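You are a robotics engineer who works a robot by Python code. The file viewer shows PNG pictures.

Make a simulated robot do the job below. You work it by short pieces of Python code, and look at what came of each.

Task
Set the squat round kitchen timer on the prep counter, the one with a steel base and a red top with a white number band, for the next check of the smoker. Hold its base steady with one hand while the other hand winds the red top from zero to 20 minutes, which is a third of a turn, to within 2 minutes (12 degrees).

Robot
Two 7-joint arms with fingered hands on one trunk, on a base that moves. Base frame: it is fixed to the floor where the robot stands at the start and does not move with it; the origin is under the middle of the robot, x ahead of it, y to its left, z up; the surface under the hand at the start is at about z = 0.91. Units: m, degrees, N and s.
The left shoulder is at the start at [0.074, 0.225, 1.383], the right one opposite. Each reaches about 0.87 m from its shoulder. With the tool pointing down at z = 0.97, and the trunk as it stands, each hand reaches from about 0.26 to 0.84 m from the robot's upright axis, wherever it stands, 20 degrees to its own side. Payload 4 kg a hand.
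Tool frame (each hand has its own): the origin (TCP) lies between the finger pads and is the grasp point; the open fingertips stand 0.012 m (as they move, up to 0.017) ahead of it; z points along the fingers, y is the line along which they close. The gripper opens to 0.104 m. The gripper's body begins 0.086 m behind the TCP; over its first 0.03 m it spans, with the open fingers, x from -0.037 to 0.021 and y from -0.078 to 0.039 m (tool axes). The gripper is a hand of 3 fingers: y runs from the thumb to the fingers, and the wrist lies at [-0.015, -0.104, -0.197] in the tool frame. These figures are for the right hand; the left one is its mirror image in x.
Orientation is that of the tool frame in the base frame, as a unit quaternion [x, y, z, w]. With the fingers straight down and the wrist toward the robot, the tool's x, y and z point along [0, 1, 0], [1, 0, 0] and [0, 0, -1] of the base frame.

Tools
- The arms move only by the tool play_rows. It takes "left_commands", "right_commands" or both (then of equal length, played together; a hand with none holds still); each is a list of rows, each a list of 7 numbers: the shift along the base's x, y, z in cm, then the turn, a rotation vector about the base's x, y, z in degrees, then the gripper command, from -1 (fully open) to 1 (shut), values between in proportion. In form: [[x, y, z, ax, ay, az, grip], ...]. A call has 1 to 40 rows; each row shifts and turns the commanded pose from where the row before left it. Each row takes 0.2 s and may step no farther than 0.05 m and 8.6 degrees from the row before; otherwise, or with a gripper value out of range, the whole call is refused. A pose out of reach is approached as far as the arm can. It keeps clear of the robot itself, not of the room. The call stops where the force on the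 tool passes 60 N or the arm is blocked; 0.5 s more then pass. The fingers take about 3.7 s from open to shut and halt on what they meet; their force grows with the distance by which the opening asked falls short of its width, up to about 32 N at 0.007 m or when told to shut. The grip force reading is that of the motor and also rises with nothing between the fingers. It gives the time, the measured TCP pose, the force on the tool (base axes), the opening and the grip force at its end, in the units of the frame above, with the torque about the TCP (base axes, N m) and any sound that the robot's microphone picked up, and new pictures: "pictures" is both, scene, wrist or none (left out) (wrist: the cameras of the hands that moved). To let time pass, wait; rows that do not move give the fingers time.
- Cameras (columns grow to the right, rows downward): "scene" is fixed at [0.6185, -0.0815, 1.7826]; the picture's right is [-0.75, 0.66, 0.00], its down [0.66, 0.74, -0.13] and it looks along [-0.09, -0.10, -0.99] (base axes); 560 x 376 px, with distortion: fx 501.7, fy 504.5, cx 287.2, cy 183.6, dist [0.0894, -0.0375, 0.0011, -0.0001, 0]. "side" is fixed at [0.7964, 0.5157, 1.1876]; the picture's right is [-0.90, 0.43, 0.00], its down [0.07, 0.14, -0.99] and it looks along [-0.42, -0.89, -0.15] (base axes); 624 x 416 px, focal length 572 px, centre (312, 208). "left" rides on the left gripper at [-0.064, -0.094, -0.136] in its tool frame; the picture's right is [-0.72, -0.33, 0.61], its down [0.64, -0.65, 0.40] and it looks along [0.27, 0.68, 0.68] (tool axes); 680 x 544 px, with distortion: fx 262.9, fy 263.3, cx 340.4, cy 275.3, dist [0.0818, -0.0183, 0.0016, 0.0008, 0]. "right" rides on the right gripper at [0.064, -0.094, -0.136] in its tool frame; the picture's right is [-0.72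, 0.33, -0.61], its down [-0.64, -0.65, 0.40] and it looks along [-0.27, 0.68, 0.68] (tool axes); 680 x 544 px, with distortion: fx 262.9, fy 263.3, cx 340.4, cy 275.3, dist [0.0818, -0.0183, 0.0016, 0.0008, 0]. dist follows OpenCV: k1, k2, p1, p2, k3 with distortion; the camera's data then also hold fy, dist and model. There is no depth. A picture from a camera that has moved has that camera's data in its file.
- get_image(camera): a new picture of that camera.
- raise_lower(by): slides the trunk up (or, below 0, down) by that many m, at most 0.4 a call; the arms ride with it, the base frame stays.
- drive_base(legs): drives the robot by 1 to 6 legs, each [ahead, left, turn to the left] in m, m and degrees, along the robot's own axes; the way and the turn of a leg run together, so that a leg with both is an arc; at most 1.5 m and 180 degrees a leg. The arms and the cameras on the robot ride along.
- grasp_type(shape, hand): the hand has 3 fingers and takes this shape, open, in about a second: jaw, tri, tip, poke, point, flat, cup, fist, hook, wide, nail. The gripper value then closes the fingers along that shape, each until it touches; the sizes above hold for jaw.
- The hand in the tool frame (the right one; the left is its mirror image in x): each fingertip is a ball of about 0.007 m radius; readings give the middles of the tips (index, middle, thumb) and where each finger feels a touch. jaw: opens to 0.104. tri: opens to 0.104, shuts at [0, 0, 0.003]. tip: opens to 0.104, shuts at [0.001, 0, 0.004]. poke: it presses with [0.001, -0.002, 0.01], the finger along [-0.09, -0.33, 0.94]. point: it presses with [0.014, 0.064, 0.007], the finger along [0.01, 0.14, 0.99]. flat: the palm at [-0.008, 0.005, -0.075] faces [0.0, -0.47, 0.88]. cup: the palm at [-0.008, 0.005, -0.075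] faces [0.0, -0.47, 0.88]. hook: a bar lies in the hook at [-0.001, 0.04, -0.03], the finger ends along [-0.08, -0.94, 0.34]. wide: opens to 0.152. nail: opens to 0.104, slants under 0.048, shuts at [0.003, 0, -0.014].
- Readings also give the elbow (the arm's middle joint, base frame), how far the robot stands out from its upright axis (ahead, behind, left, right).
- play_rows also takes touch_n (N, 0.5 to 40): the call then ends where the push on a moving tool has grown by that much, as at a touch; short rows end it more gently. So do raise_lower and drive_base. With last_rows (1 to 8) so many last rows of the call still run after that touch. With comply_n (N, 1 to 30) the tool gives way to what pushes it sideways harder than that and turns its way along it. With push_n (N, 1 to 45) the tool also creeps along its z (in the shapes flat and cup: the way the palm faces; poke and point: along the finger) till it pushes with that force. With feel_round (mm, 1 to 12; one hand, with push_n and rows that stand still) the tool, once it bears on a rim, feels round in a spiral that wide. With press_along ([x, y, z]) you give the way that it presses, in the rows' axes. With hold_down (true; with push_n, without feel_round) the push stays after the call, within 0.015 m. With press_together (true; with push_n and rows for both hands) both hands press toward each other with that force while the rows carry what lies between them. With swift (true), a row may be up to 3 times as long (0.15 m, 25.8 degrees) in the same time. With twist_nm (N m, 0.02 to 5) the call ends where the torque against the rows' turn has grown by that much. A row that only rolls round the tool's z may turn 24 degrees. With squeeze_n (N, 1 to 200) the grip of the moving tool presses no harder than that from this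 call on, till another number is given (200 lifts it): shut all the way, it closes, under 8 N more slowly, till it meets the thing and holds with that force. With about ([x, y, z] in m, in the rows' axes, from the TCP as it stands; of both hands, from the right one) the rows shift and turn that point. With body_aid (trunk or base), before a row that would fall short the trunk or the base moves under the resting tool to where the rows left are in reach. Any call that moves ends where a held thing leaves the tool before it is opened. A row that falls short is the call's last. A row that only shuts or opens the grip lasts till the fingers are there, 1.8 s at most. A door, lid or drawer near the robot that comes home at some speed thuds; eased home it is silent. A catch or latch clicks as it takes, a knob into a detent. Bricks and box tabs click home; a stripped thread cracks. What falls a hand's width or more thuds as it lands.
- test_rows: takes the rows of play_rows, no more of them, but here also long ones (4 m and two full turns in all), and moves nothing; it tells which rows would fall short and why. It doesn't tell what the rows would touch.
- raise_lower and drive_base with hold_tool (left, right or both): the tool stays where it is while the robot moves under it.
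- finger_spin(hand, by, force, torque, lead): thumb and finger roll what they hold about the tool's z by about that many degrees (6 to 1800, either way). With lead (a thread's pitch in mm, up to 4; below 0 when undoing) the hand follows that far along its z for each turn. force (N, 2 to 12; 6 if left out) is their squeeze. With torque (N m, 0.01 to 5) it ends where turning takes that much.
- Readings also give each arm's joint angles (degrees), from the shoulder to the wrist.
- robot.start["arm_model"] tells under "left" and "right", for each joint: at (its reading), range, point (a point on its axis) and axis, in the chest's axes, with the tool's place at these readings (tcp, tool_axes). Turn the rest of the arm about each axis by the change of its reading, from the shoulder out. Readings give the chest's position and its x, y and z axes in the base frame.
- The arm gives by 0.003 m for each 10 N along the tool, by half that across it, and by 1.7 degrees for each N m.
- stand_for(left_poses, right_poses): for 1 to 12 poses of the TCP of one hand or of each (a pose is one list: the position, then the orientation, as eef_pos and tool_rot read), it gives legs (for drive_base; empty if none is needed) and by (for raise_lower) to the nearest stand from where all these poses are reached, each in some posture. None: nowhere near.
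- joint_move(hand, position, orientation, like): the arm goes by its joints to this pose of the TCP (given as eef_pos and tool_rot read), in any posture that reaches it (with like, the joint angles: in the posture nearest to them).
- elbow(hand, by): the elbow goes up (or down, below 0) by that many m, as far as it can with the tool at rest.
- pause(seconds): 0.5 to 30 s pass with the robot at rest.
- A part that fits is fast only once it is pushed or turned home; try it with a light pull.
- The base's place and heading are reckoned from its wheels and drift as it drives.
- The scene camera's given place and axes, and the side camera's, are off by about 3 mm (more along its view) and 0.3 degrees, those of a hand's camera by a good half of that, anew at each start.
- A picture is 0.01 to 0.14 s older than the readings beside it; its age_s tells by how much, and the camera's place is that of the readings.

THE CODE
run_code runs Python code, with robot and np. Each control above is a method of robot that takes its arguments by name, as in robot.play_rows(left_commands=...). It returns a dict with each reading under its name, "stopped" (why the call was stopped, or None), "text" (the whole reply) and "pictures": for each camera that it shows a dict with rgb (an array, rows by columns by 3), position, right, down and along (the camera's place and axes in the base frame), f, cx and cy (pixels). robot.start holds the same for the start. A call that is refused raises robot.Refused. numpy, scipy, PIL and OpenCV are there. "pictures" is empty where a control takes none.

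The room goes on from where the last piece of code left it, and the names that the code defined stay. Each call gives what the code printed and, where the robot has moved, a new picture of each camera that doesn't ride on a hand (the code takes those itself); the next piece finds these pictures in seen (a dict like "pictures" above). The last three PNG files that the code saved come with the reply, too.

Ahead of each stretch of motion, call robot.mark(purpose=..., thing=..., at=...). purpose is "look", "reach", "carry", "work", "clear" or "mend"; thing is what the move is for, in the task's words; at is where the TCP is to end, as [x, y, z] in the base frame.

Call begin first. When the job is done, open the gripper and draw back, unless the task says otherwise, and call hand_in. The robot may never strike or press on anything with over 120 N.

Request:
begin()

```text
The code runs in /workdir/runs/start0.
clock: 0.0
left_eef_pos: [0.4306, 0.0987, 1.1295]
left_tool_rot: [0.707, 0.708, 0.0, -0.001]
left_wrist_force: [0.0, -0.3, -0.7]
left_moment: [0.01, -0.02, -0.01]
left_finger_gap: 0.1037
left_finger_force: 0.0
left_shape: jaw
left_fingertips: [[-0.0056, 0.0579, 0.0032], [0.0107, 0.0592, 0.0039], [-0.0001, -0.0586, 0.0021]]
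left_joint angles: [12.1, 5.0, -23.4, 139.3, -8.0, -114.5, 23.1]
left_elbow: [0.1659, 0.2381, 1.0758]
right_eef_pos: [0.5206, -0.3364, 1.166]
right_tool_rot: [0.707, 0.707, 0.0, -0.001]
right_wrist_force: [-0.1, 0.7, 0.5]
right_moment: [0.0, -0.03, 0.0]
right_finger_gap: 0.1034
right_finger_force: 0.0
right_shape: jaw
right_fingertips: [[0.007, 0.0586, 0.0031], [-0.0114, 0.0589, 0.0046], [0.0007, -0.0588, 0.002]]
right_joint angles: [44.9, 95.8, -52.2, 124.0, 62.2, -51.9, 54.7]
right_elbow: [0.1563, -0.5338, 1.4309]
trunk travel left (down, up): [-0.797, 0.143]
robot x, y, heading: [-0.0016, 0.0004, 0.1]
stands out: [0.597, 0.332, 0.307, 0.609]
chest position: [0.003, -0.0018, 1.382]
chest axes: [[1.0, 0.0, -0.0018], [0.0, 1.0, 0.0014], [0.0018, -0.0014, 1.0]]
at 0 s; pictures: scene, side
```

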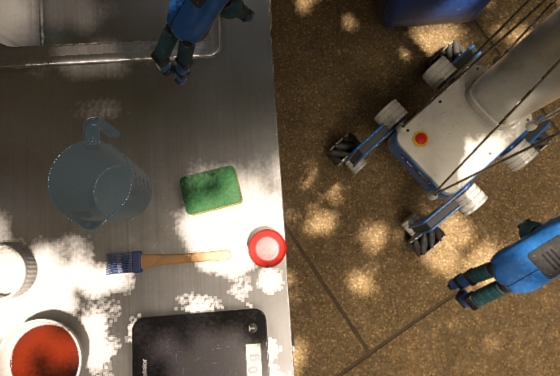

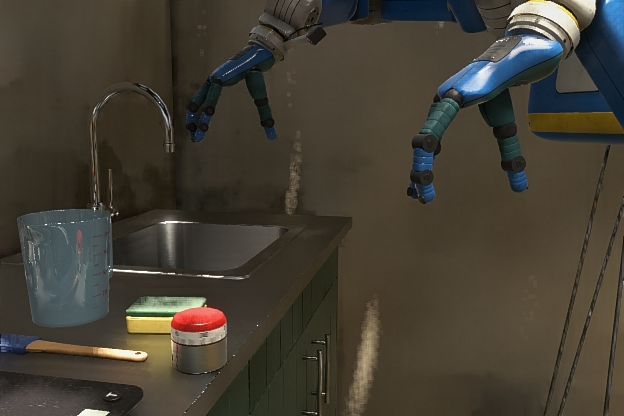

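```python
import cv2, json
from PIL import Image
print(robot.start.keys())
print(robot.start["arm_model"])
P={}
for c in ["scene","side","left","right"]:
    r=robot.get_image(camera=c)
    P[c]=r["pictures"][c]
    print(c,{k:v for k,v in P[c].items() if k!='rgb'})
def crop(p,box,s,name):
    im=Image.fromarray(p['rgb'] if isinstance(p,dict) else p).crop(box)
    im=im.resize((im.width*s,im.height*s),Image.BICUBIC); im.save(name)
crop(P['side'],(150,290,250,390),9,'side_c.png')
crop(P['scene'],(230,210,310,290),10,'scene_c.png')
Image.fromarray(np.hstack([P['left']['rgb'],P['right']['rgb']])).save('wr.png')
```

```text
dict_keys(['stopped', 'text', 'clock', 'left_eef_pos', 'left_tool_rot', 'left_wrist_force', 'left_moment', 'left_finger_gap', 'left_finger_force', 'left_shape', 'left_fingertips', 'left_joint angles', 'left_elbow', 'right_eef_pos', 'right_tool_rot', 'right_wrist_force', 'right_moment', 'right_finger_gap', 'right_finger_force', 'right_shape', 'right_fingertips', 'right_joint angles', 'right_elbow', 'trunk travel left (down, up)', 'robot x, y, heading', 'stands out', 'chest position', 'chest axes', 'pictures', 'arm_model'])
{'left': {'at': [12.09, 5.05, -23.4, 139.3, -8.01, -114.49, 23.09], 'range': [[-66.0, 170.0], [-23.0, 147.0], [-147.0, 147.0], [2.0, 144.0], [-164.0, 164.0], [-115.0, 115.0], [-172.0, 172.0]], 'point': [[0.0675, 0.157, 0.0008], [0.0718, 0.2269, 0.0011], [0.0916, 0.2346, -0.0925], [0.1643, 0.239, -0.3065], [0.231, 0.1939, -0.2365], [0.3218, 0.1166, -0.0544], [0.355, 0.1165, -0.0983]], 'axis': [[0.0005, -0.9558, -0.2941], [0.9774, -0.0616, 0.202], [-0.2066, -0.0802, 0.9751], [-0.4285, -0.8886, -0.1638], [-0.417, 0.3553, -0.8366], [-0.3125, -0.9203, -0.2351], [-0.6038, 0.0014, 0.7971]], 'slides': [False, False, False, False, False, False,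 False], 'tcp': [0.4267, 0.1011, -0.2514], 'tool_axes': [[-0.0001, 1.0, -0.0018], [1.0, 0.0001, 0.0025], [0.0025, -0.0018, -1.0]]}, 'right': {'at': [44.9, 95.77, -52.24, 123.98, 62.16, -51.95, 54.68], 'range': [[-66.0, 170.0], [-23.0, 147.0], [-147.0, 147.0], [2.0, 144.0], [-164.0, 164.0], [-115.0, 115.0], [-172.0, 172.0]], 'point': [[0.0675, -0.153, 0.0012], [0.0821, -0.2212, 0.0071], [0.0954, -0.3151, 0.0222], [0.1561, -0.5306, 0.0528], [0.2514, -0.4873, 0.0318], [0.4114, -0.3477, -0.0155], [0.4446, -0.3478, -0.0593]], 'axis': [[-0.0005, -0.9549, 0.2969], [-0.7071, -0.2096, -0.6754], [0.1395, -0.9776, 0.1574], [0.1345, 0.1762, 0.9751], [0.7356, 0.6416, -0.2174], [0.6499, -0.5779, 0.4937], [0.6039, -0.0018, -0.797]], 'slides': [False, False, False, False, False, False, False], 'tcp': [0.5164, -0.333, -0.2125], 'tool_axes': [[0.0009, 1.0, -0.0016], [1.0, -0.0008, 0.0026], [0.0026, -0.0016, -1.0]]}}
scene {'position': array([ 0.6185, -0.0815,  1.7826]), 'right': array([-0.7498,  0.6617,  0.    ]), 'down': array([ 0.6562,  0.7435, -0.1289]), 'along': array([-0.0853, -0.0966, -0.9917]), 'f': 501.7, 'cx': 287.2, 'cy': 183.6, 'fy': 504.5, 'dist': array([ 0.0894, -0.0375,  0.0011, -0.0001,  0.    ]), 'model': 'radial', 'age_s': 0.021}
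side {'position': array([0.7964, 0.5157, 1.1876]), 'right': array([-0.9036,  0.4284,  0.    ]), 'down': array([ 0.0651,  0.1372, -0.9884]), 'along': array([-0.4235, -0.8931, -0.1519]), 'f': 571.5, 'cx': 312.0, 'cy': 208.0, 'age_s': 0.024}
left {'position': array([0.3366, 0.0338, 1.2638]), 'right': array([-0.3285, -0.7185, -0.613 ]), 'down': array([-0.6535,  0.6415, -0.4017]), 'along': array([ 0.6819,  0.2686, -0.6803]), 'f': 262.9, 'cx': 340.4, 'cy': 275.3, 'fy': 263.3, 'dist': array([ 0.0818, -0.0183,  0.0016,  0.0008,  0.    ]), 'model': 'radial', 'age_s': 0.032}
right {'position': array([ 0.426 , -0.2707,  1.3   ]), 'right': array([ 0.3257, -0.7214,  0.6111]), 'down': array([-0.6534, -0.639 , -0.406 ]), 'along': array([ 0.6833, -0.2671, -0.6794]), 'f': 262.9, 'cx': 340.4, 'cy': 275.3, 'fy': 263.3, 'dist': array([ 0.0818, -0.0183,  0.0016,  0.0008,  0.    ]), 'model': 'radial', 'age_s': 0.03}
at 0 s; pictures: side_c.png, scene_c.png, wr.png
```

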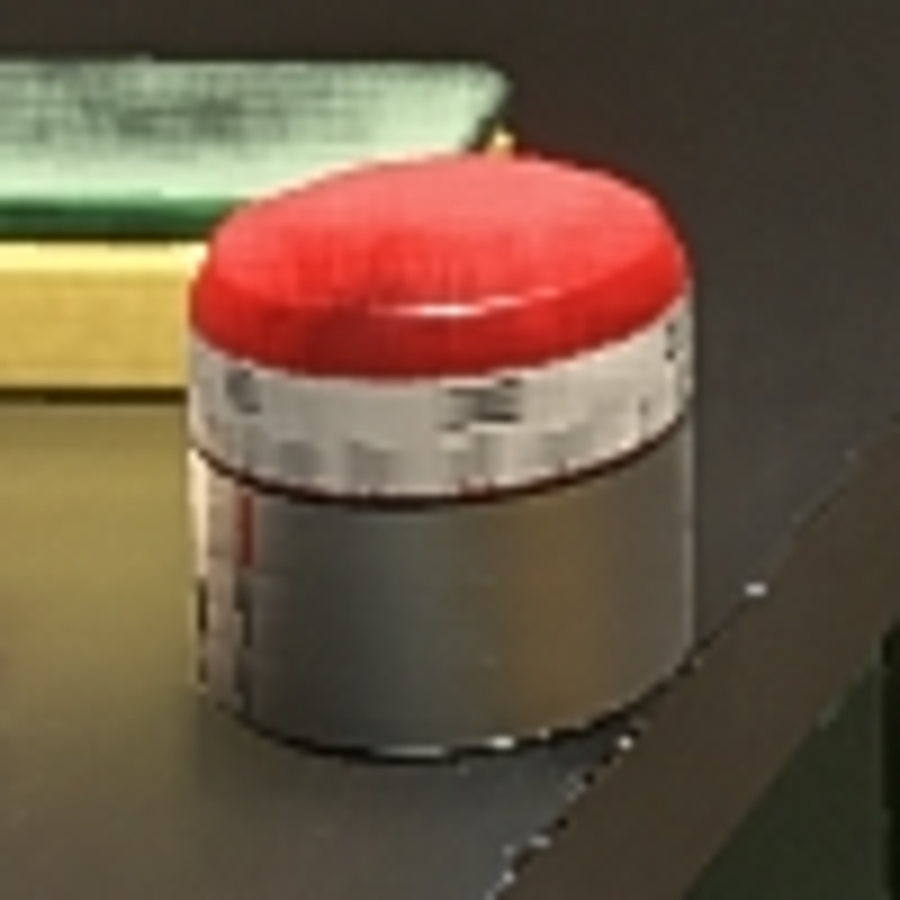

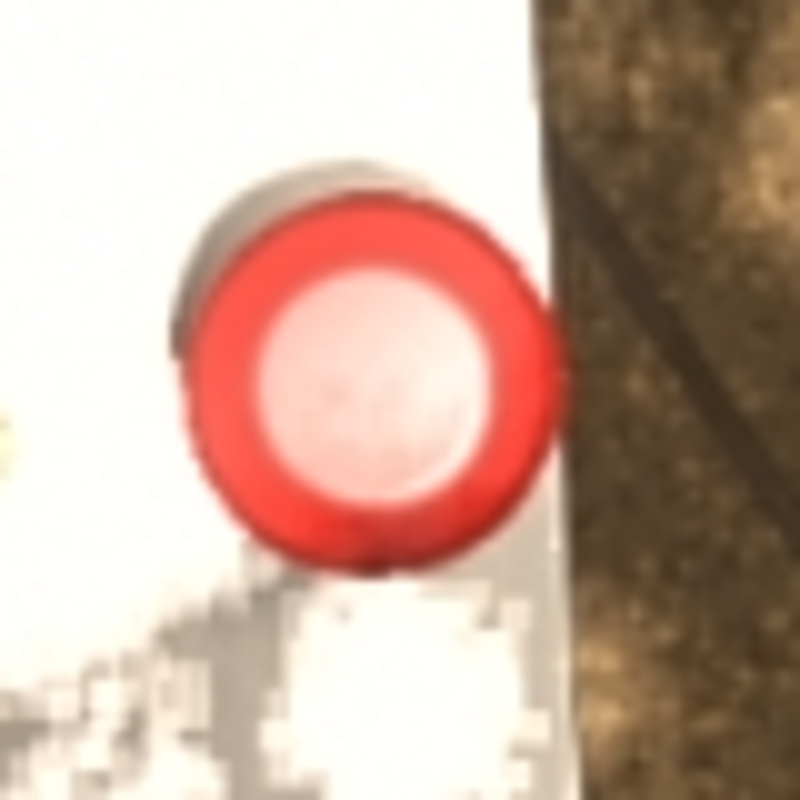

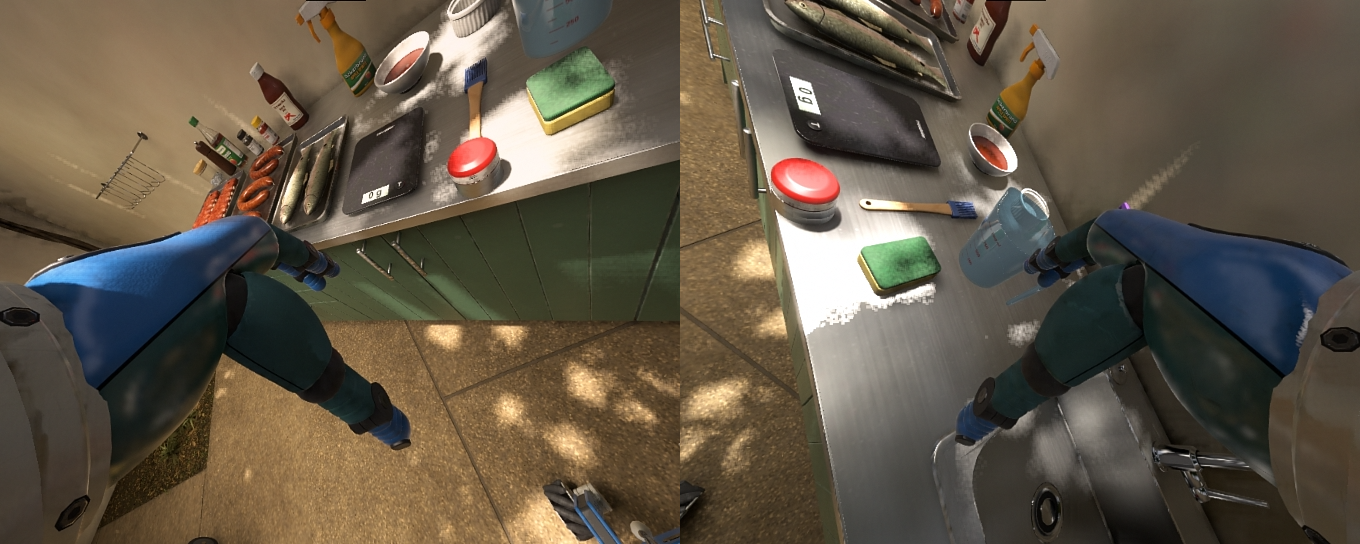

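```python
from scipy.spatial.transform import Rotation as R
def K(p): return np.array([[p['f'],0,p['cx']],[0,p.get('fy',p['f']),p['cy']],[0,0,1.]])
def Rm(p): return np.array([p['right'],p['down'],p['along']])
def proj(p,X):
    X=np.atleast_2d(X).astype(float); Xc=(X-p['position'])@Rm(p).T
    uv,_=cv2.projectPoints(Xc,np.zeros(3),np.zeros(3),K(p),np.array(p.get('dist',np.zeros(5)),float))
    return uv.reshape(-1,2)
def ray(p,uv):
    n=cv2.undistortPoints(np.array([[uv]],float),K(p),np.array(p.get('dist',np.zeros(5)),float)).ravel()
    d=Rm(p).T@np.array([n[0],n[1],1]); return d/np.linalg.norm(d)
def onz(p,uv,z):
    d=ray(p,uv); return p['position']+d*(z-p['position'][2])/d[2]
def tri(obs):
    A=np.zeros((3,3));b=np.zeros(3)
    for p,uv in obs:
        d=ray(p,uv);M=np.eye(3)-np.outer(d,d);A+=M;b+=M@p['position']
    X=np.linalg.solve(A,b)
    return X,[np.round(proj(p,X)[0]-uv,1) for p,uv in obs]
crop(P['left'],(432,122,522,212),10,'l_c.png')
crop(P['right'],(75,140,175,240),9,'r_c.png')
print(tri([(P['scene'],(267.0,248.1)),(P['side'],(199,315.5))]))
Image.fromarray(P['scene']['rgb']).resize((1680,1128),Image.BICUBIC).save('scene_b.png')
```

```text
(array([ 0.64314916, -0.10481153,  0.96721291]), [array([-0.9,  0.5]), array([ 1.5, -0. ])])
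at 0 s; pictures: l_c.png, r_c.png, scene_b.png
```

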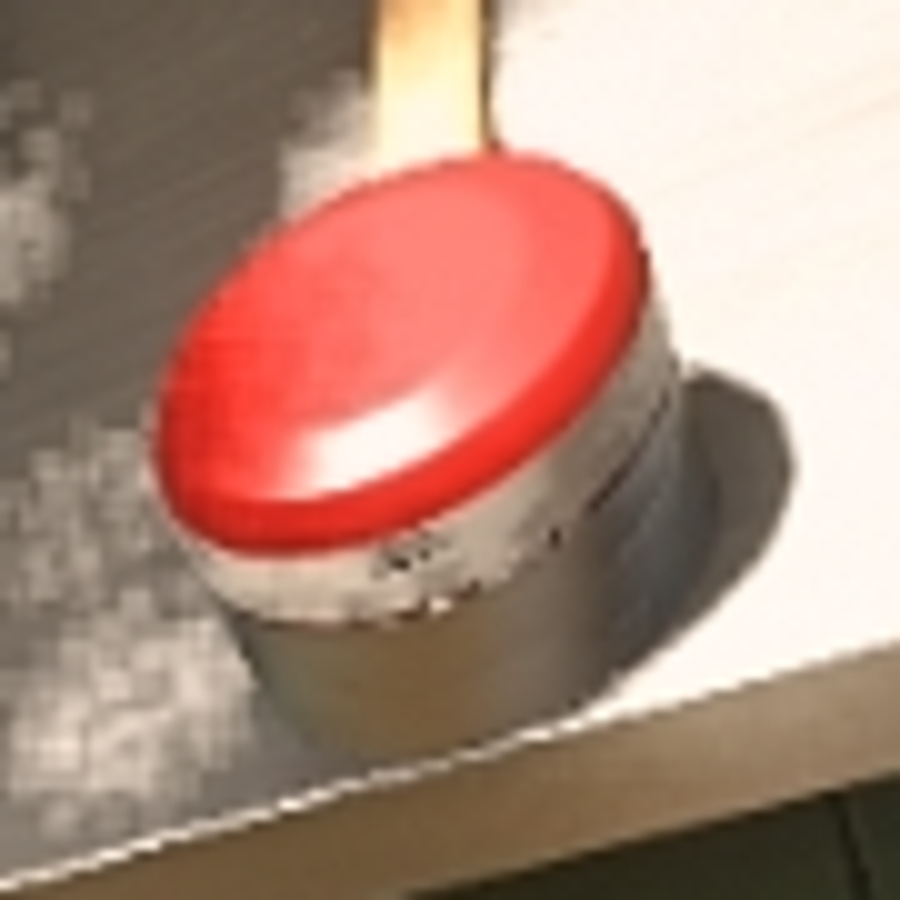

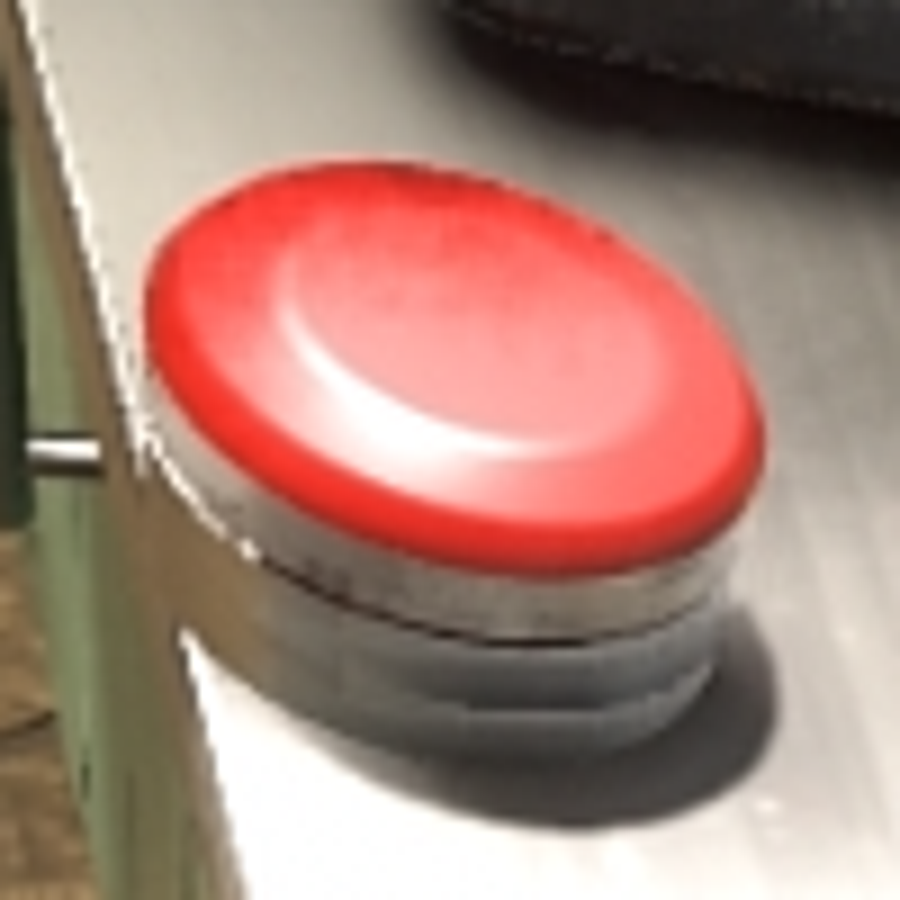

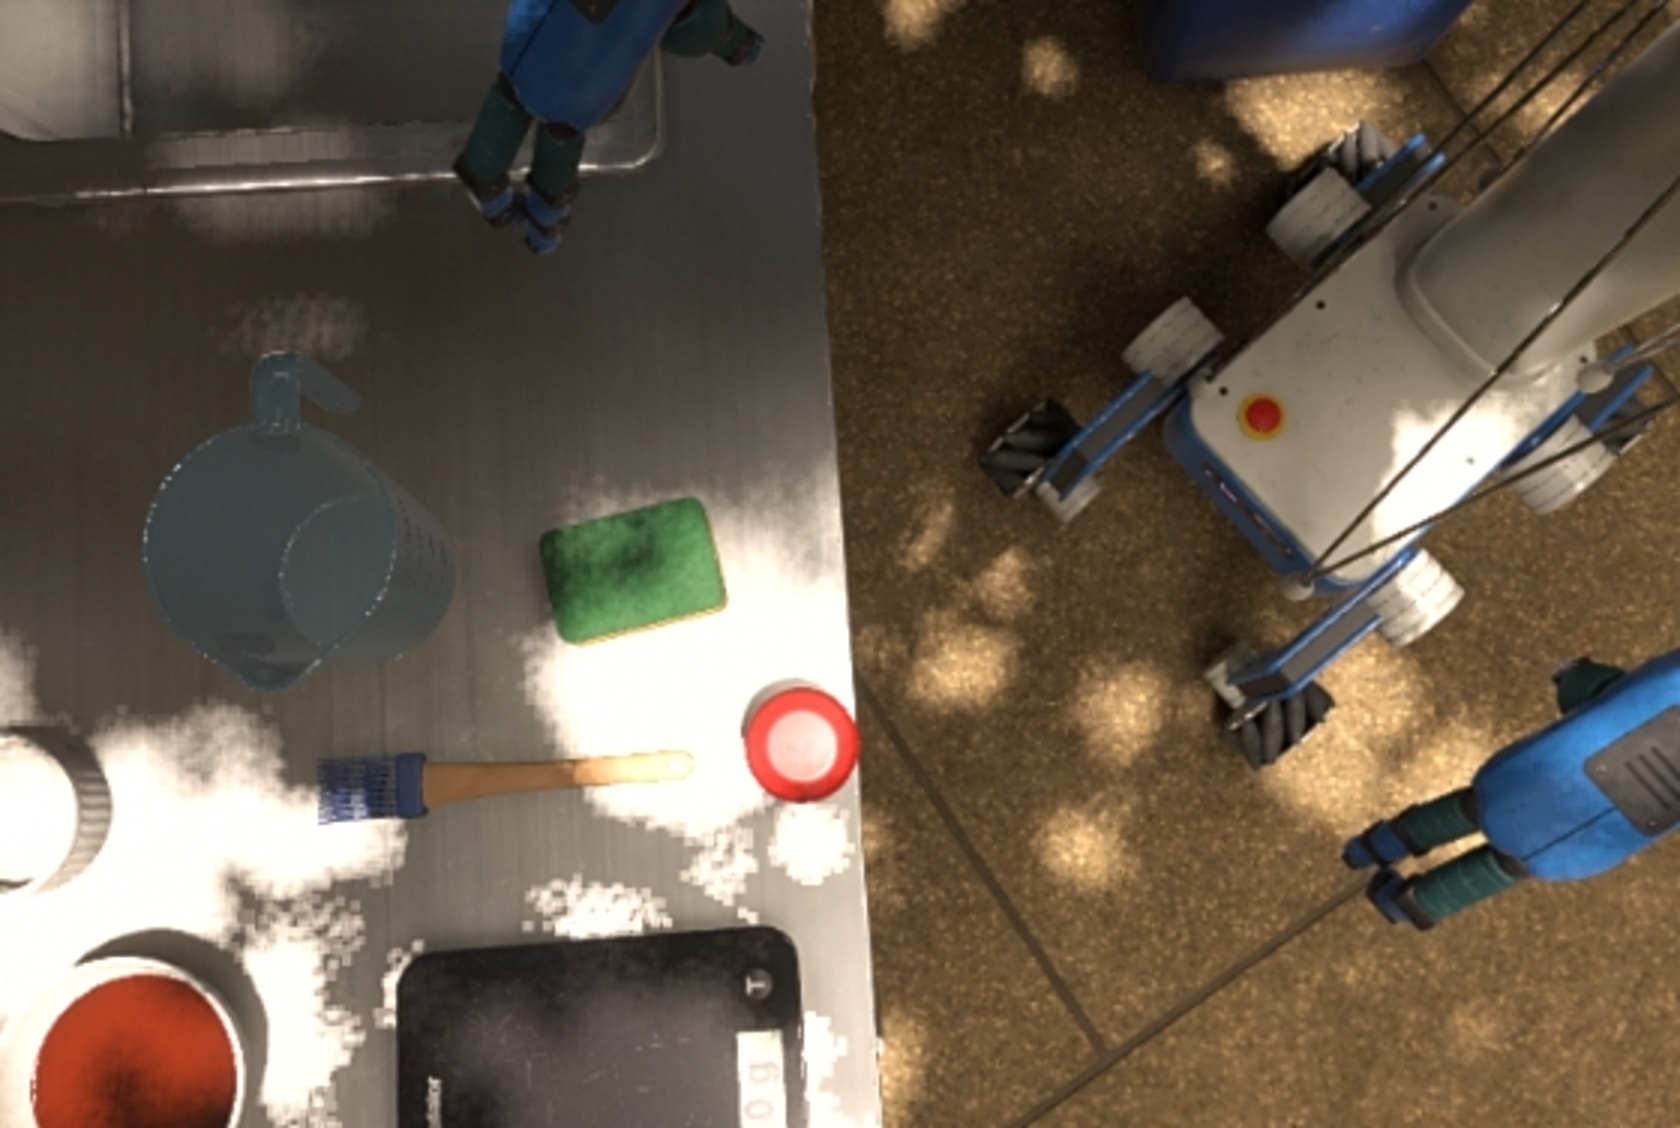

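```python
obs=[(P['scene'],(266.9,248.2)),(P['side'],(198.4,312.3)),(P['left'],(470.0,151.5)),(P['right'],(126.2,175.3))]
print(tri(obs)); print(tri(obs[2:])); print(tri(obs[:2]))
# counter edge
for uv in [(271,10),(277,130),(284.5,225),(293.5,370)]:
    print('edge scene',onz(P['scene'],uv,0.91))
for uv in [(432+0,122+88.5),(432+90,122+64),(432+29,122+80.2)]:
    print('edge left',onz(P['left'],np.array(uv)-.5,0.91))
for uv in [(75+20/9,140),(75+245/9,240)]:
    print('edge right',onz(P['right'],np.array(uv)-.5,0.91))
for uv in [(150+500/9,290+890/9),(150+757/9,290+588/9)]:
    print('edge side',onz(P['side'],np.array(uv)-.5,0.91))
for n,uv,z in [('sponge1',(242,202),.94),('sponge2',(233,166),.94),('sponge3',(189,214),.94),('brush',(231,255),.92),('scale1',(262,309),.93),('scale2',(135,318),.93),('jug',(130,185),.91)]:
    print(n,onz(P['scene'],uv,z))
# average frames
A={}
for c in ['side','left','right','scene']:
    ims=[robot.get_image(camera=c)['pictures'][c]['rgb'].astype(float) for _ in range(8)]
    print(c,np.std(ims,axis=0).mean())
    A[c]=np.mean(ims,axis=0).astype(np.uint8)
crop(A['side'],(165,300,235,380),14,'side_c.png')
```

```text
(array([ 0.64302798, -0.10239852,  0.97195883]), [array([0.2, 1.5]), array([ 2.6, -0.2]), array([-0.8, -0.8]), array([2.4, 2.1])])
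(array([ 0.64058209, -0.10106021,  0.97394917]), [array([-0.9, -0.5]), array([-0.5,  1. ])])
(array([ 0.64349398, -0.1047476 ,  0.97109304]), [array([-1. ,  0.5]), array([ 1.7, -0. ])])
edge scene [ 0.35596719 -0.4234183   0.91      ]
edge scene [ 0.49382328 -0.25011018  0.91      ]
edge scene [ 0.59458675 -0.11562713  0.91      ]
edge scene [0.74018516 0.07218333 0.91      ]
edge left [ 0.66283499 -0.02613127  0.91      ]
edge left [ 0.58847829 -0.12133452  0.91      ]
edge left [ 0.63587748 -0.06201419  0.91      ]
edge right [ 0.68179303 -0.00424543  0.91      ]
edge right [ 0.59039771 -0.12196714  0.91      ]
edge side [ 0.65644992 -0.04081711  0.91      ]
edge side [ 0.60294107 -0.11126481  0.91      ]
sponge1 [ 0.62365152 -0.19065193  0.94      ]
sponge2 [ 0.59523073 -0.24702028  0.94      ]
sponge3 [ 0.70302678 -0.23411769  0.94      ]
brush [ 0.69620643 -0.13755115  0.92      ]
scale1 [ 0.71363247 -0.03651282  0.93      ]
scale2 [ 0.87734726 -0.16409553  0.93      ]
jug [ 0.74993189 -0.34559332  0.91      ]
side 0.6906521951012604
left 1.970290835195171
right 5.294954100256969
scene 0.685080561660633
at 0 s; pictures: side_c.png
```

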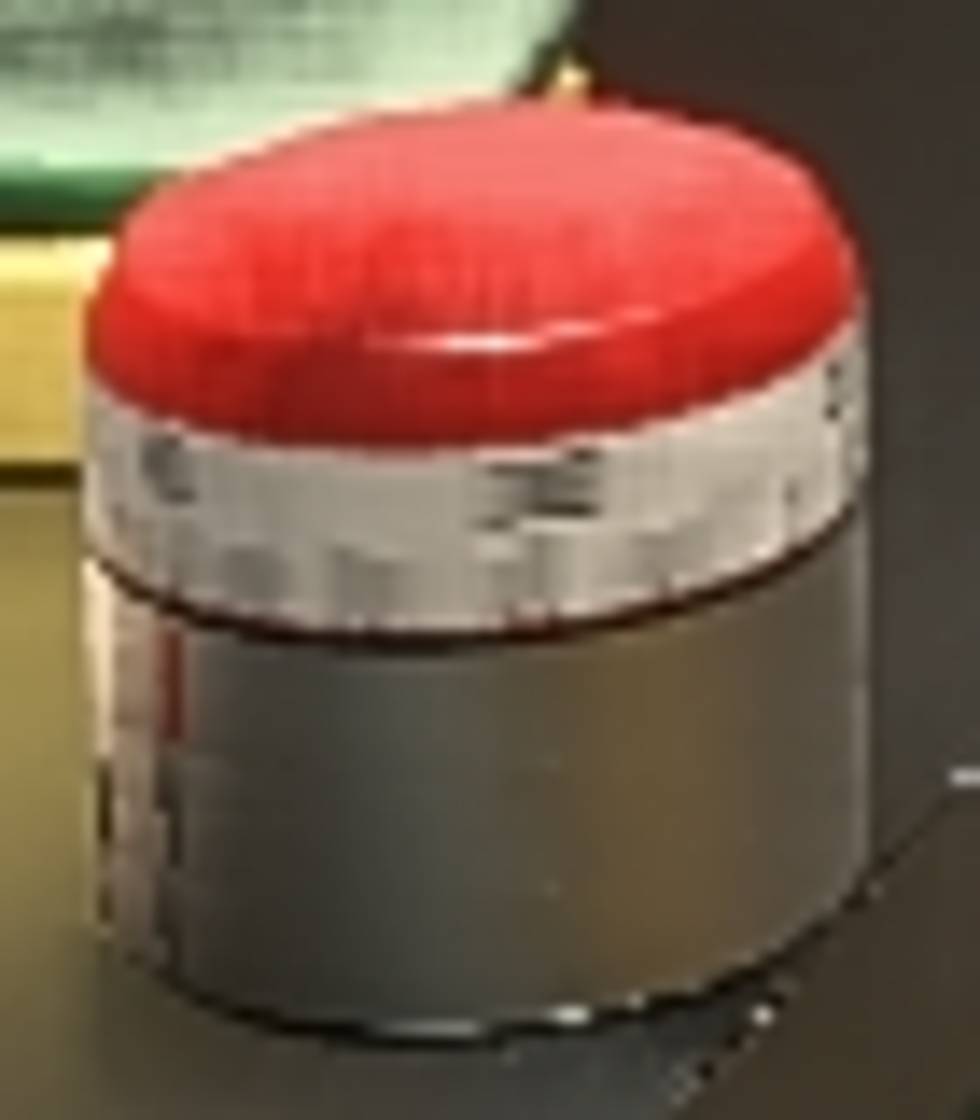

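```python
crop(A['side'],(390,20,590,220),5,'a.png')
crop(A['scene'],(435,205,560,325),8,'b.png')
crop(A['side'],(170,0,340,160),6,'c.png')
for uv in [(327,152),(345,133),(420,256),(444,235)]:
    print(onz(P['scene'],uv,0.07))
print(robot.start['text'])
```

```text
[ 0.29497562 -0.23939927  0.07      ]
[ 0.2033975  -0.24764912  0.07      ]
[0.29828877 0.22872997 0.07      ]
[0.19007071 0.23094374 0.07      ]
clock: 0.0
left_eef_pos: [0.4306, 0.0987, 1.1295]
left_tool_rot: [0.707, 0.708, 0.0, -0.001]
left_wrist_force: [0.0, -0.3, -0.7]
left_moment: [0.01, -0.02, -0.01]
left_finger_gap: 0.1037
left_finger_force: 0.0
left_shape: jaw
left_fingertips: [[-0.0056, 0.0579, 0.0032], [0.0107, 0.0592, 0.0039], [-0.0001, -0.0586, 0.0021]]
left_joint angles: [12.1, 5.0, -23.4, 139.3, -8.0, -114.5, 23.1]
left_elbow: [0.1659, 0.2381, 1.0758]
right_eef_pos: [0.5206, -0.3364, 1.166]
right_tool_rot: [0.707, 0.707, 0.0, -0.001]
right_wrist_force: [-0.1, 0.7, 0.5]
right_moment: [0.0, -0.03, 0.0]
right_finger_gap: 0.1034
right_finger_force: 0.0
right_shape: jaw
right_fingertips: [[0.007, 0.0586, 0.0031], [-0.0114, 0.0589, 0.0046], [0.0007, -0.0588, 0.002]]
right_joint angles: [44.9, 95.8, -52.2, 124.0, 62.2, -51.9, 54.7]
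right_elbow: [0.1563, -0.5338, 1.4309]
trunk travel left (down, up): [-0.797, 0.143]
robot x, y, heading: [-0.0016, 0.0004, 0.1]
stands out: [0.597, 0.332, 0.307, 0.609]
chest position: [0.003, -0.0018, 1.382]
chest axes: [[1.0, 0.0, -0.0018], [0.0, 1.0, 0.0014], [0.0018, -0.0014, 1.0]]
at 0 s; pictures: a.png, b.png, c.png
```

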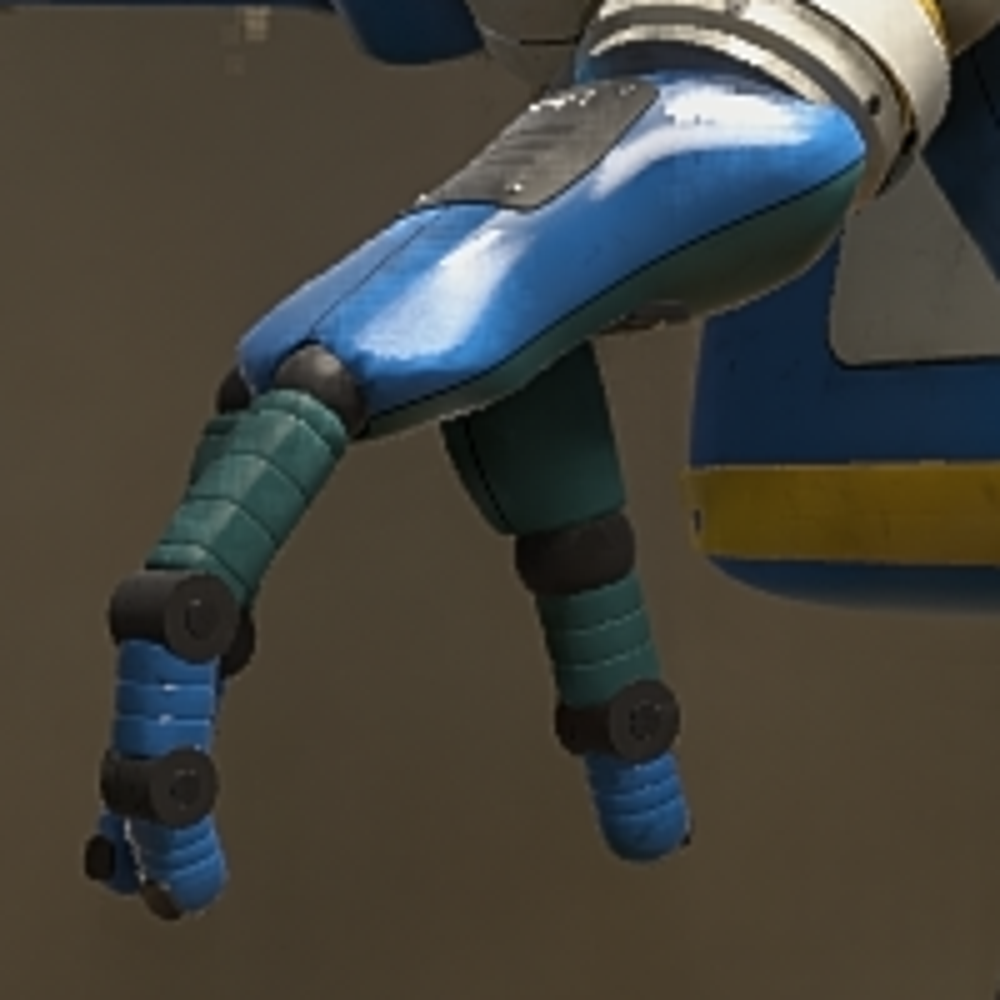

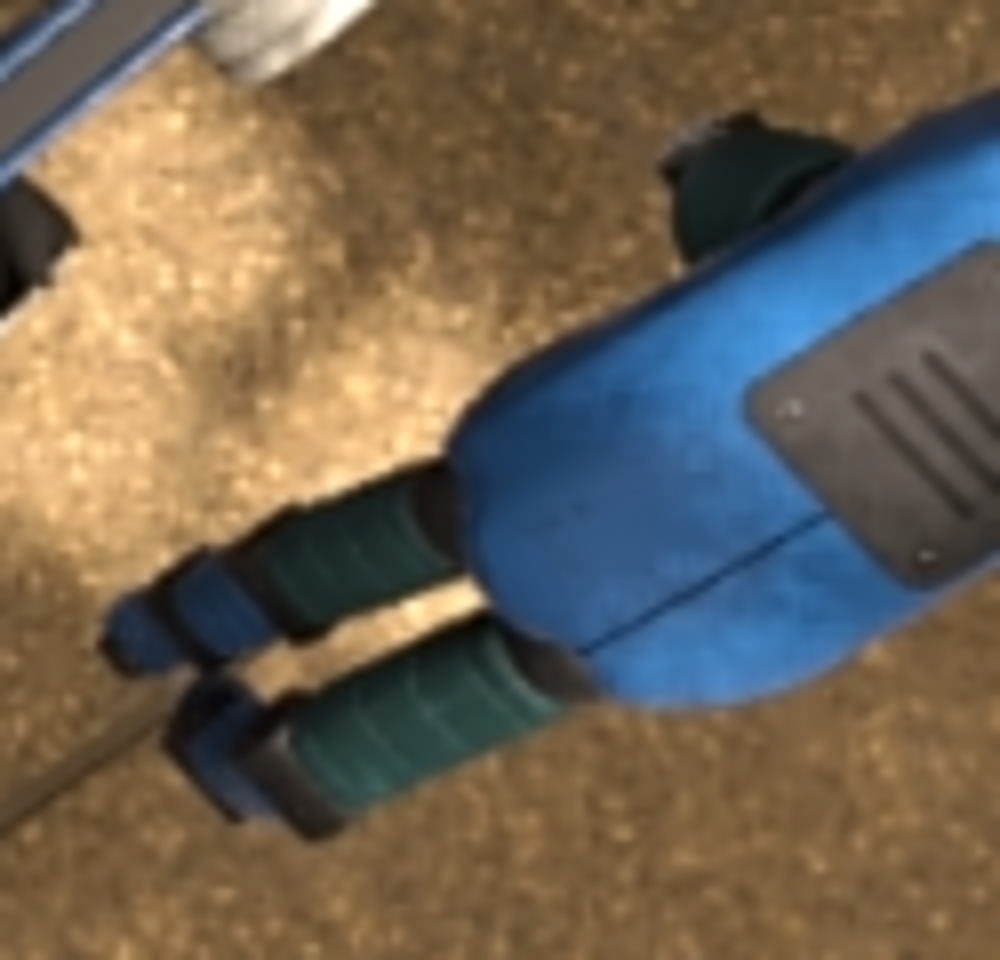

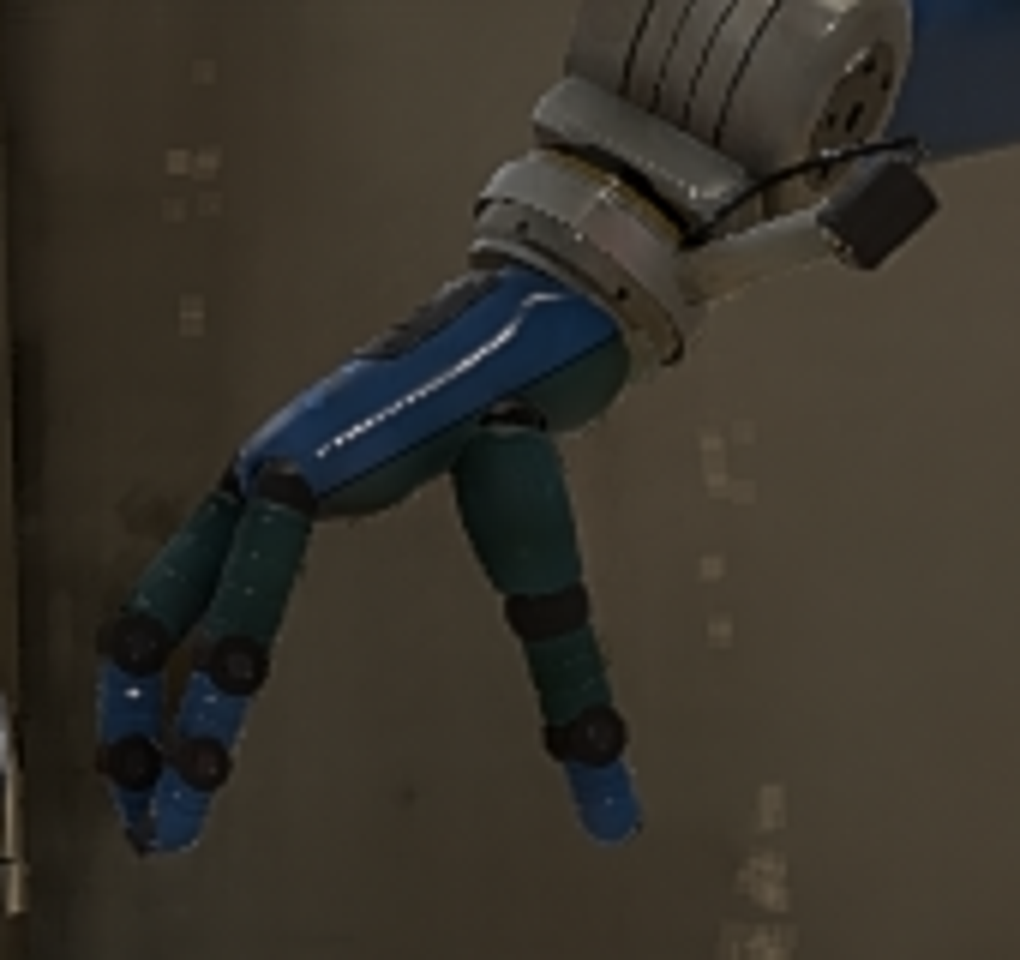

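```python
S=robot.start
def pose(r,h): return np.array(r[h+'_eef_pos']),R.from_quat(r[h+'_tool_rot'])
pl,Rl=pose(S,'left'); pr,Rr=pose(S,'right')
sd=lambda u,v:(390+u/5-.5,20+v/5-.5); sc=lambda u,v:(435+u/8-.5,205+v/8-.5)
for n,a,b in [('mMCP',(315,390),(550,665)),('mPIP',(175,612),(290,765)),('mDIP',(160,785),(225,755)),('iMCP',(258,400),(455,510)),('iPIP',(205,635),(285,575)),('itip',(122,862),(135,640))]:
    X,e=tri([(P['side'],sd(*a)),(P['scene'],sc(*b))]); print(n,np.round(Rl.inv().apply(X-pl),4),e)
def draw(p,rgb,box,s,curves=[],pts=[],name='o.png'):
    im=np.array(Image.fromarray(rgb).crop(box).resize(((box[2]-box[0])*s,(box[3]-box[1])*s),Image.BICUBIC))
    for c in curves:
        uv=(proj(p,c)+.5-box[:2])*s
        cv2.polylines(im,[uv.round().astype(np.int32)],False,(0,255,255),1,cv2.LINE_AA)
    for q in pts:
        uv=(proj(p,q)[0]+.5-box[:2])*s
        cv2.circle(im,tuple(uv.round().astype(int)),4,(255,255,0),-1)
    if name: Image.fromarray(im).save(name)
    return im
th=np.radians(np.arange(0,361,5))
def circ(C,r,z): return np.c_[C[0]+r*np.cos(th),C[1]+r*np.sin(th),np.full_like(th,z)]
C=np.array([0.641,-0.1015])
def model(C,r=0.0315): return [circ(C,r,z) for z in (0.91,0.942,0.957)]+[circ(C,0.019,0.973)]
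boxes={'side':(155,295,245,385),'scene':(222,203,312,293),'left':(432,122,522,212),'right':(80,145,170,235)}
ims=[draw(P[c],A[c],boxes[c],8,model(C),name=None) for c in boxes]
Image.fromarray(np.vstack([np.hstack(ims[:2]),np.hstack(ims[2:])])).save('o.png')
tl=Rl.apply(S['left_fingertips'])+pl; tr=Rr.apply(S['right_fingertips'])+pr
draw(P['side'],A['side'],(170,80,560,220),4,pts=list(tl)+list(tr),name='a.png')
draw(P['scene'],A['scene'],(130,0,560,330),3,pts=list(tl)+list(tr),name='b.png');
```

```text
mMCP [ 0.0084  0.0354 -0.0778] [array([0.1, 0. ]), array([-0., -0.])]
mPIP [ 0.0069  0.0635 -0.0394] [array([-0.4,  0.2]), array([ 0.4, -0. ])]
mDIP [ 0.0077  0.0649 -0.0096] [array([ 0.8, -0.2]), array([-0.6,  0. ])]
iMCP [-0.0145  0.0299 -0.0769] [array([0., 0.]), array([ 0., -0.])]
iPIP [-0.0114  0.0433 -0.0342] [array([-0.7,  0.2]), array([ 0.6, -0. ])]
itip [-0.0096  0.0601  0.0061] [array([ 0.8, -0.2]), array([-0.6,  0.1])]
at 0 s; pictures: o.png, a.png, b.png
```

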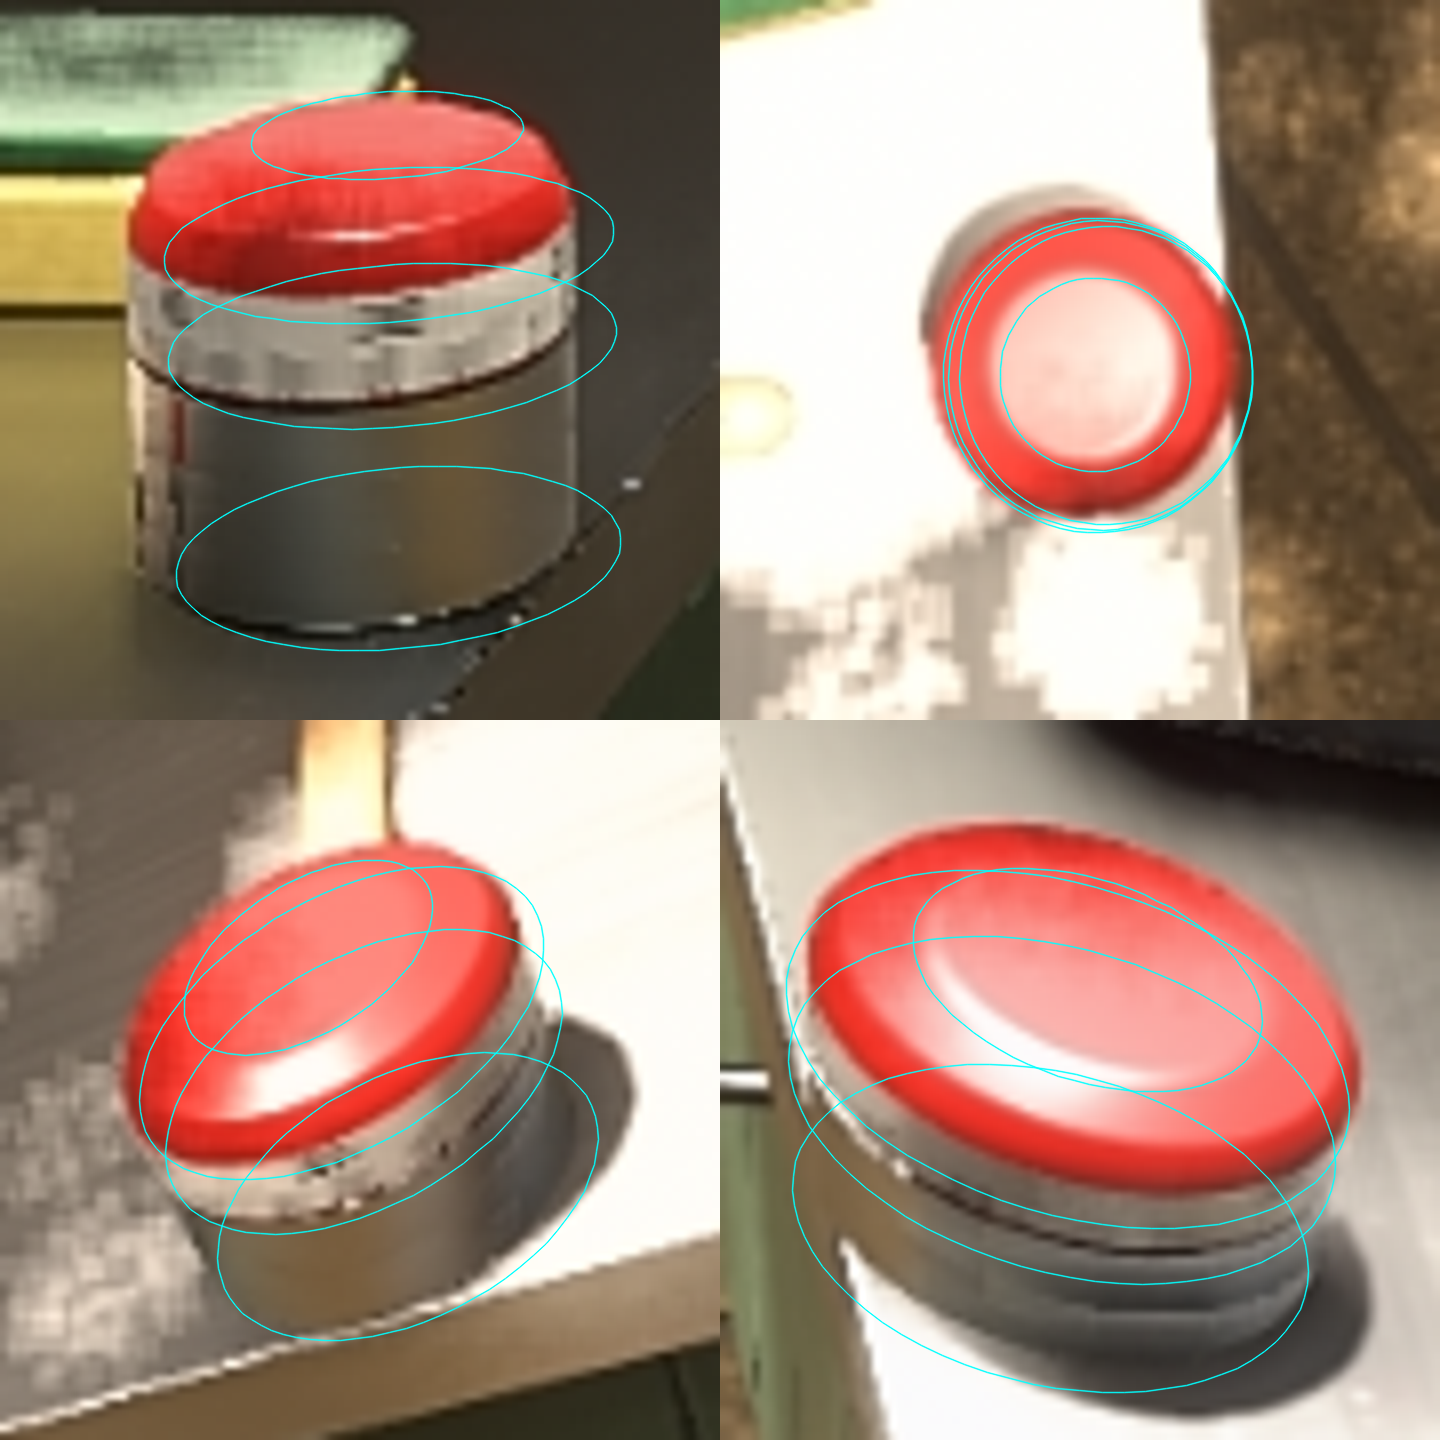

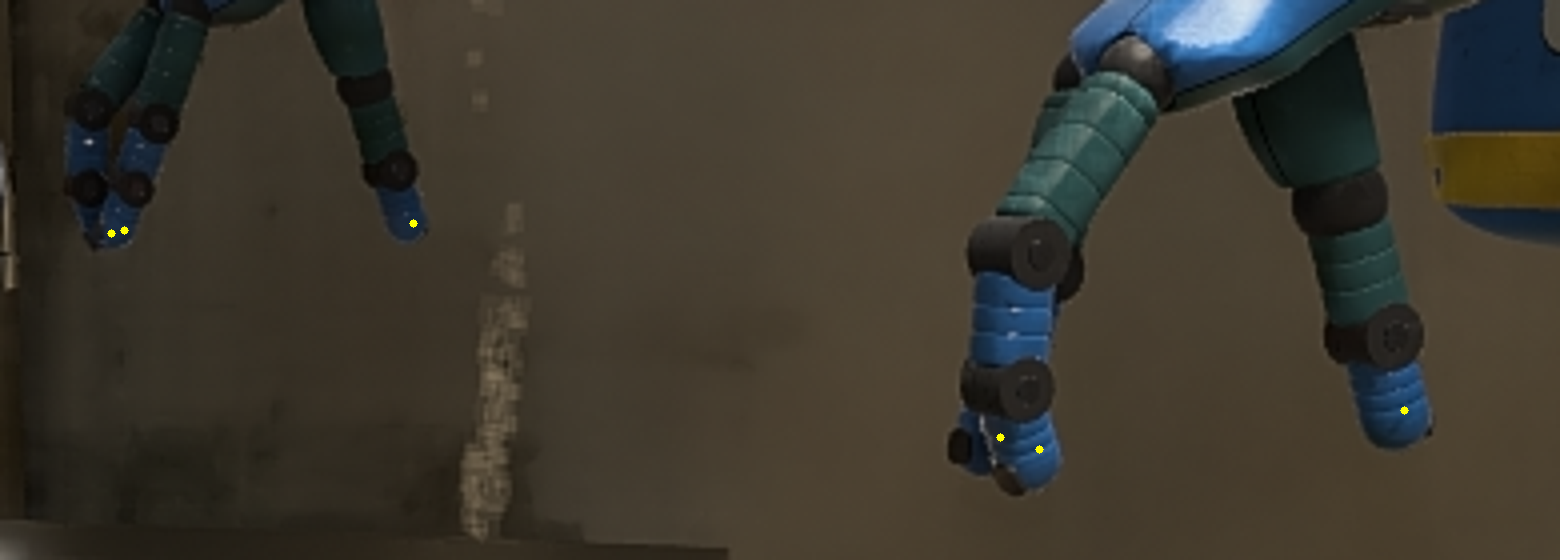

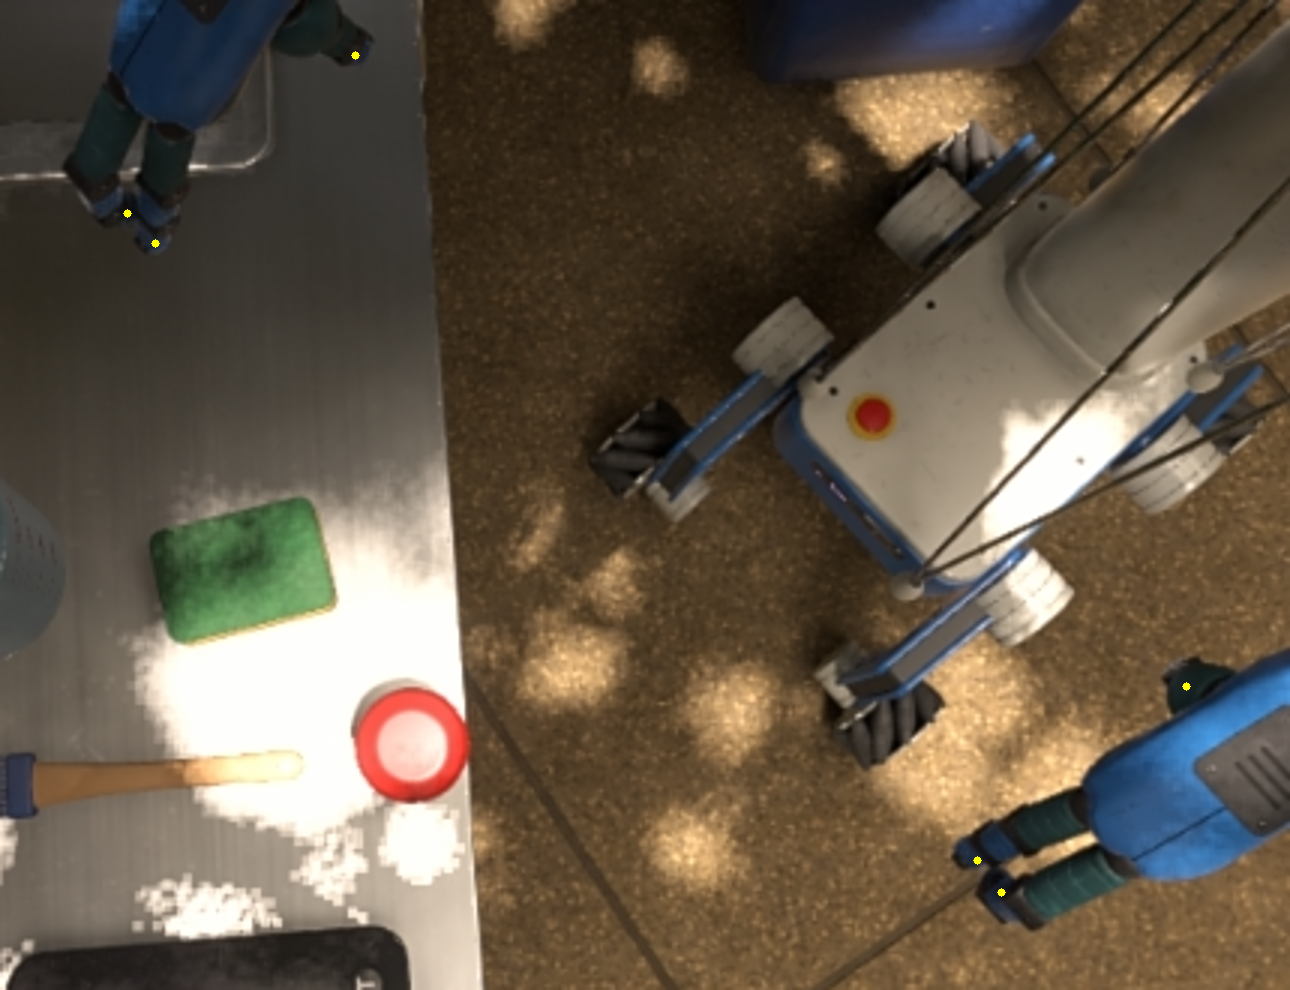

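```python
from scipy.optimize import least_squares
def red_contour(rgb,box,s=6):
    im=np.array(Image.fromarray(rgb).crop(box).resize(((box[2]-box[0])*s,(box[3]-box[1])*s),Image.BICUBIC)).astype(float)
    m=((im[...,0]-im[...,1]>55)&(im[...,1]-im[...,2]<28)).astype(np.uint8)
    cs,_=cv2.findContours(m,cv2.RETR_EXTERNAL,cv2.CHAIN_APPROX_NONE)
    c=max(cs,key=cv2.contourArea).reshape(-1,2)
    return (c[::8]+.5)/s-.5+box[:2]
cont={c:red_contour(A[c],boxes[c]) for c in boxes}
def redpts(x):
    cx,cy,zb,r,h1,r2,h2,h3=x
    return np.vstack([circ((cx,cy),r,zb),circ((cx,cy),r,zb+h1),circ((cx,cy),r2,zb+h2),circ((cx,cy),0.019,zb+h3)])
def hull_res(p,pts,cn,off=(0,0)):
    from scipy.spatial import ConvexHull
    h=ConvexHull(proj(p,pts)+off)
    return (cn@h.equations[:,:2].T+h.equations[:,2]).max(1)
sig={'side':4.0,'scene':3.2,'left':1.5,'right':1.9}
def res(x):
    o=[];pts=redpts(x[:8]/1000)
    for i,c in enumerate(boxes):
        off=x[8+2*i:10+2*i]
        o+=[hull_res(P[c],pts,cont[c],off)/1.0,off/sig[c]]
    return np.concatenate(o)
f=least_squares(res,np.r_[642,-102,960,31.5,3,28.5,9,14,np.zeros(8)],loss='soft_l1')
print(f.x.round(2),np.std(f.fun))
```

```text
[ 6.4146e+02 -1.0152e+02  9.5939e+02  3.1120e+01  1.4300e+00  2.8010e+01
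  8.3900e+00  1.1490e+01 -3.7200e+00 -9.2000e-01 -1.4500e+00 -1.6100e+00
 -1.7600e+00  4.2000e-01  1.1900e+00 -2.5400e+00] 0.3156174392349186
at 0 s; pictures: none, as the robot has not moved
```

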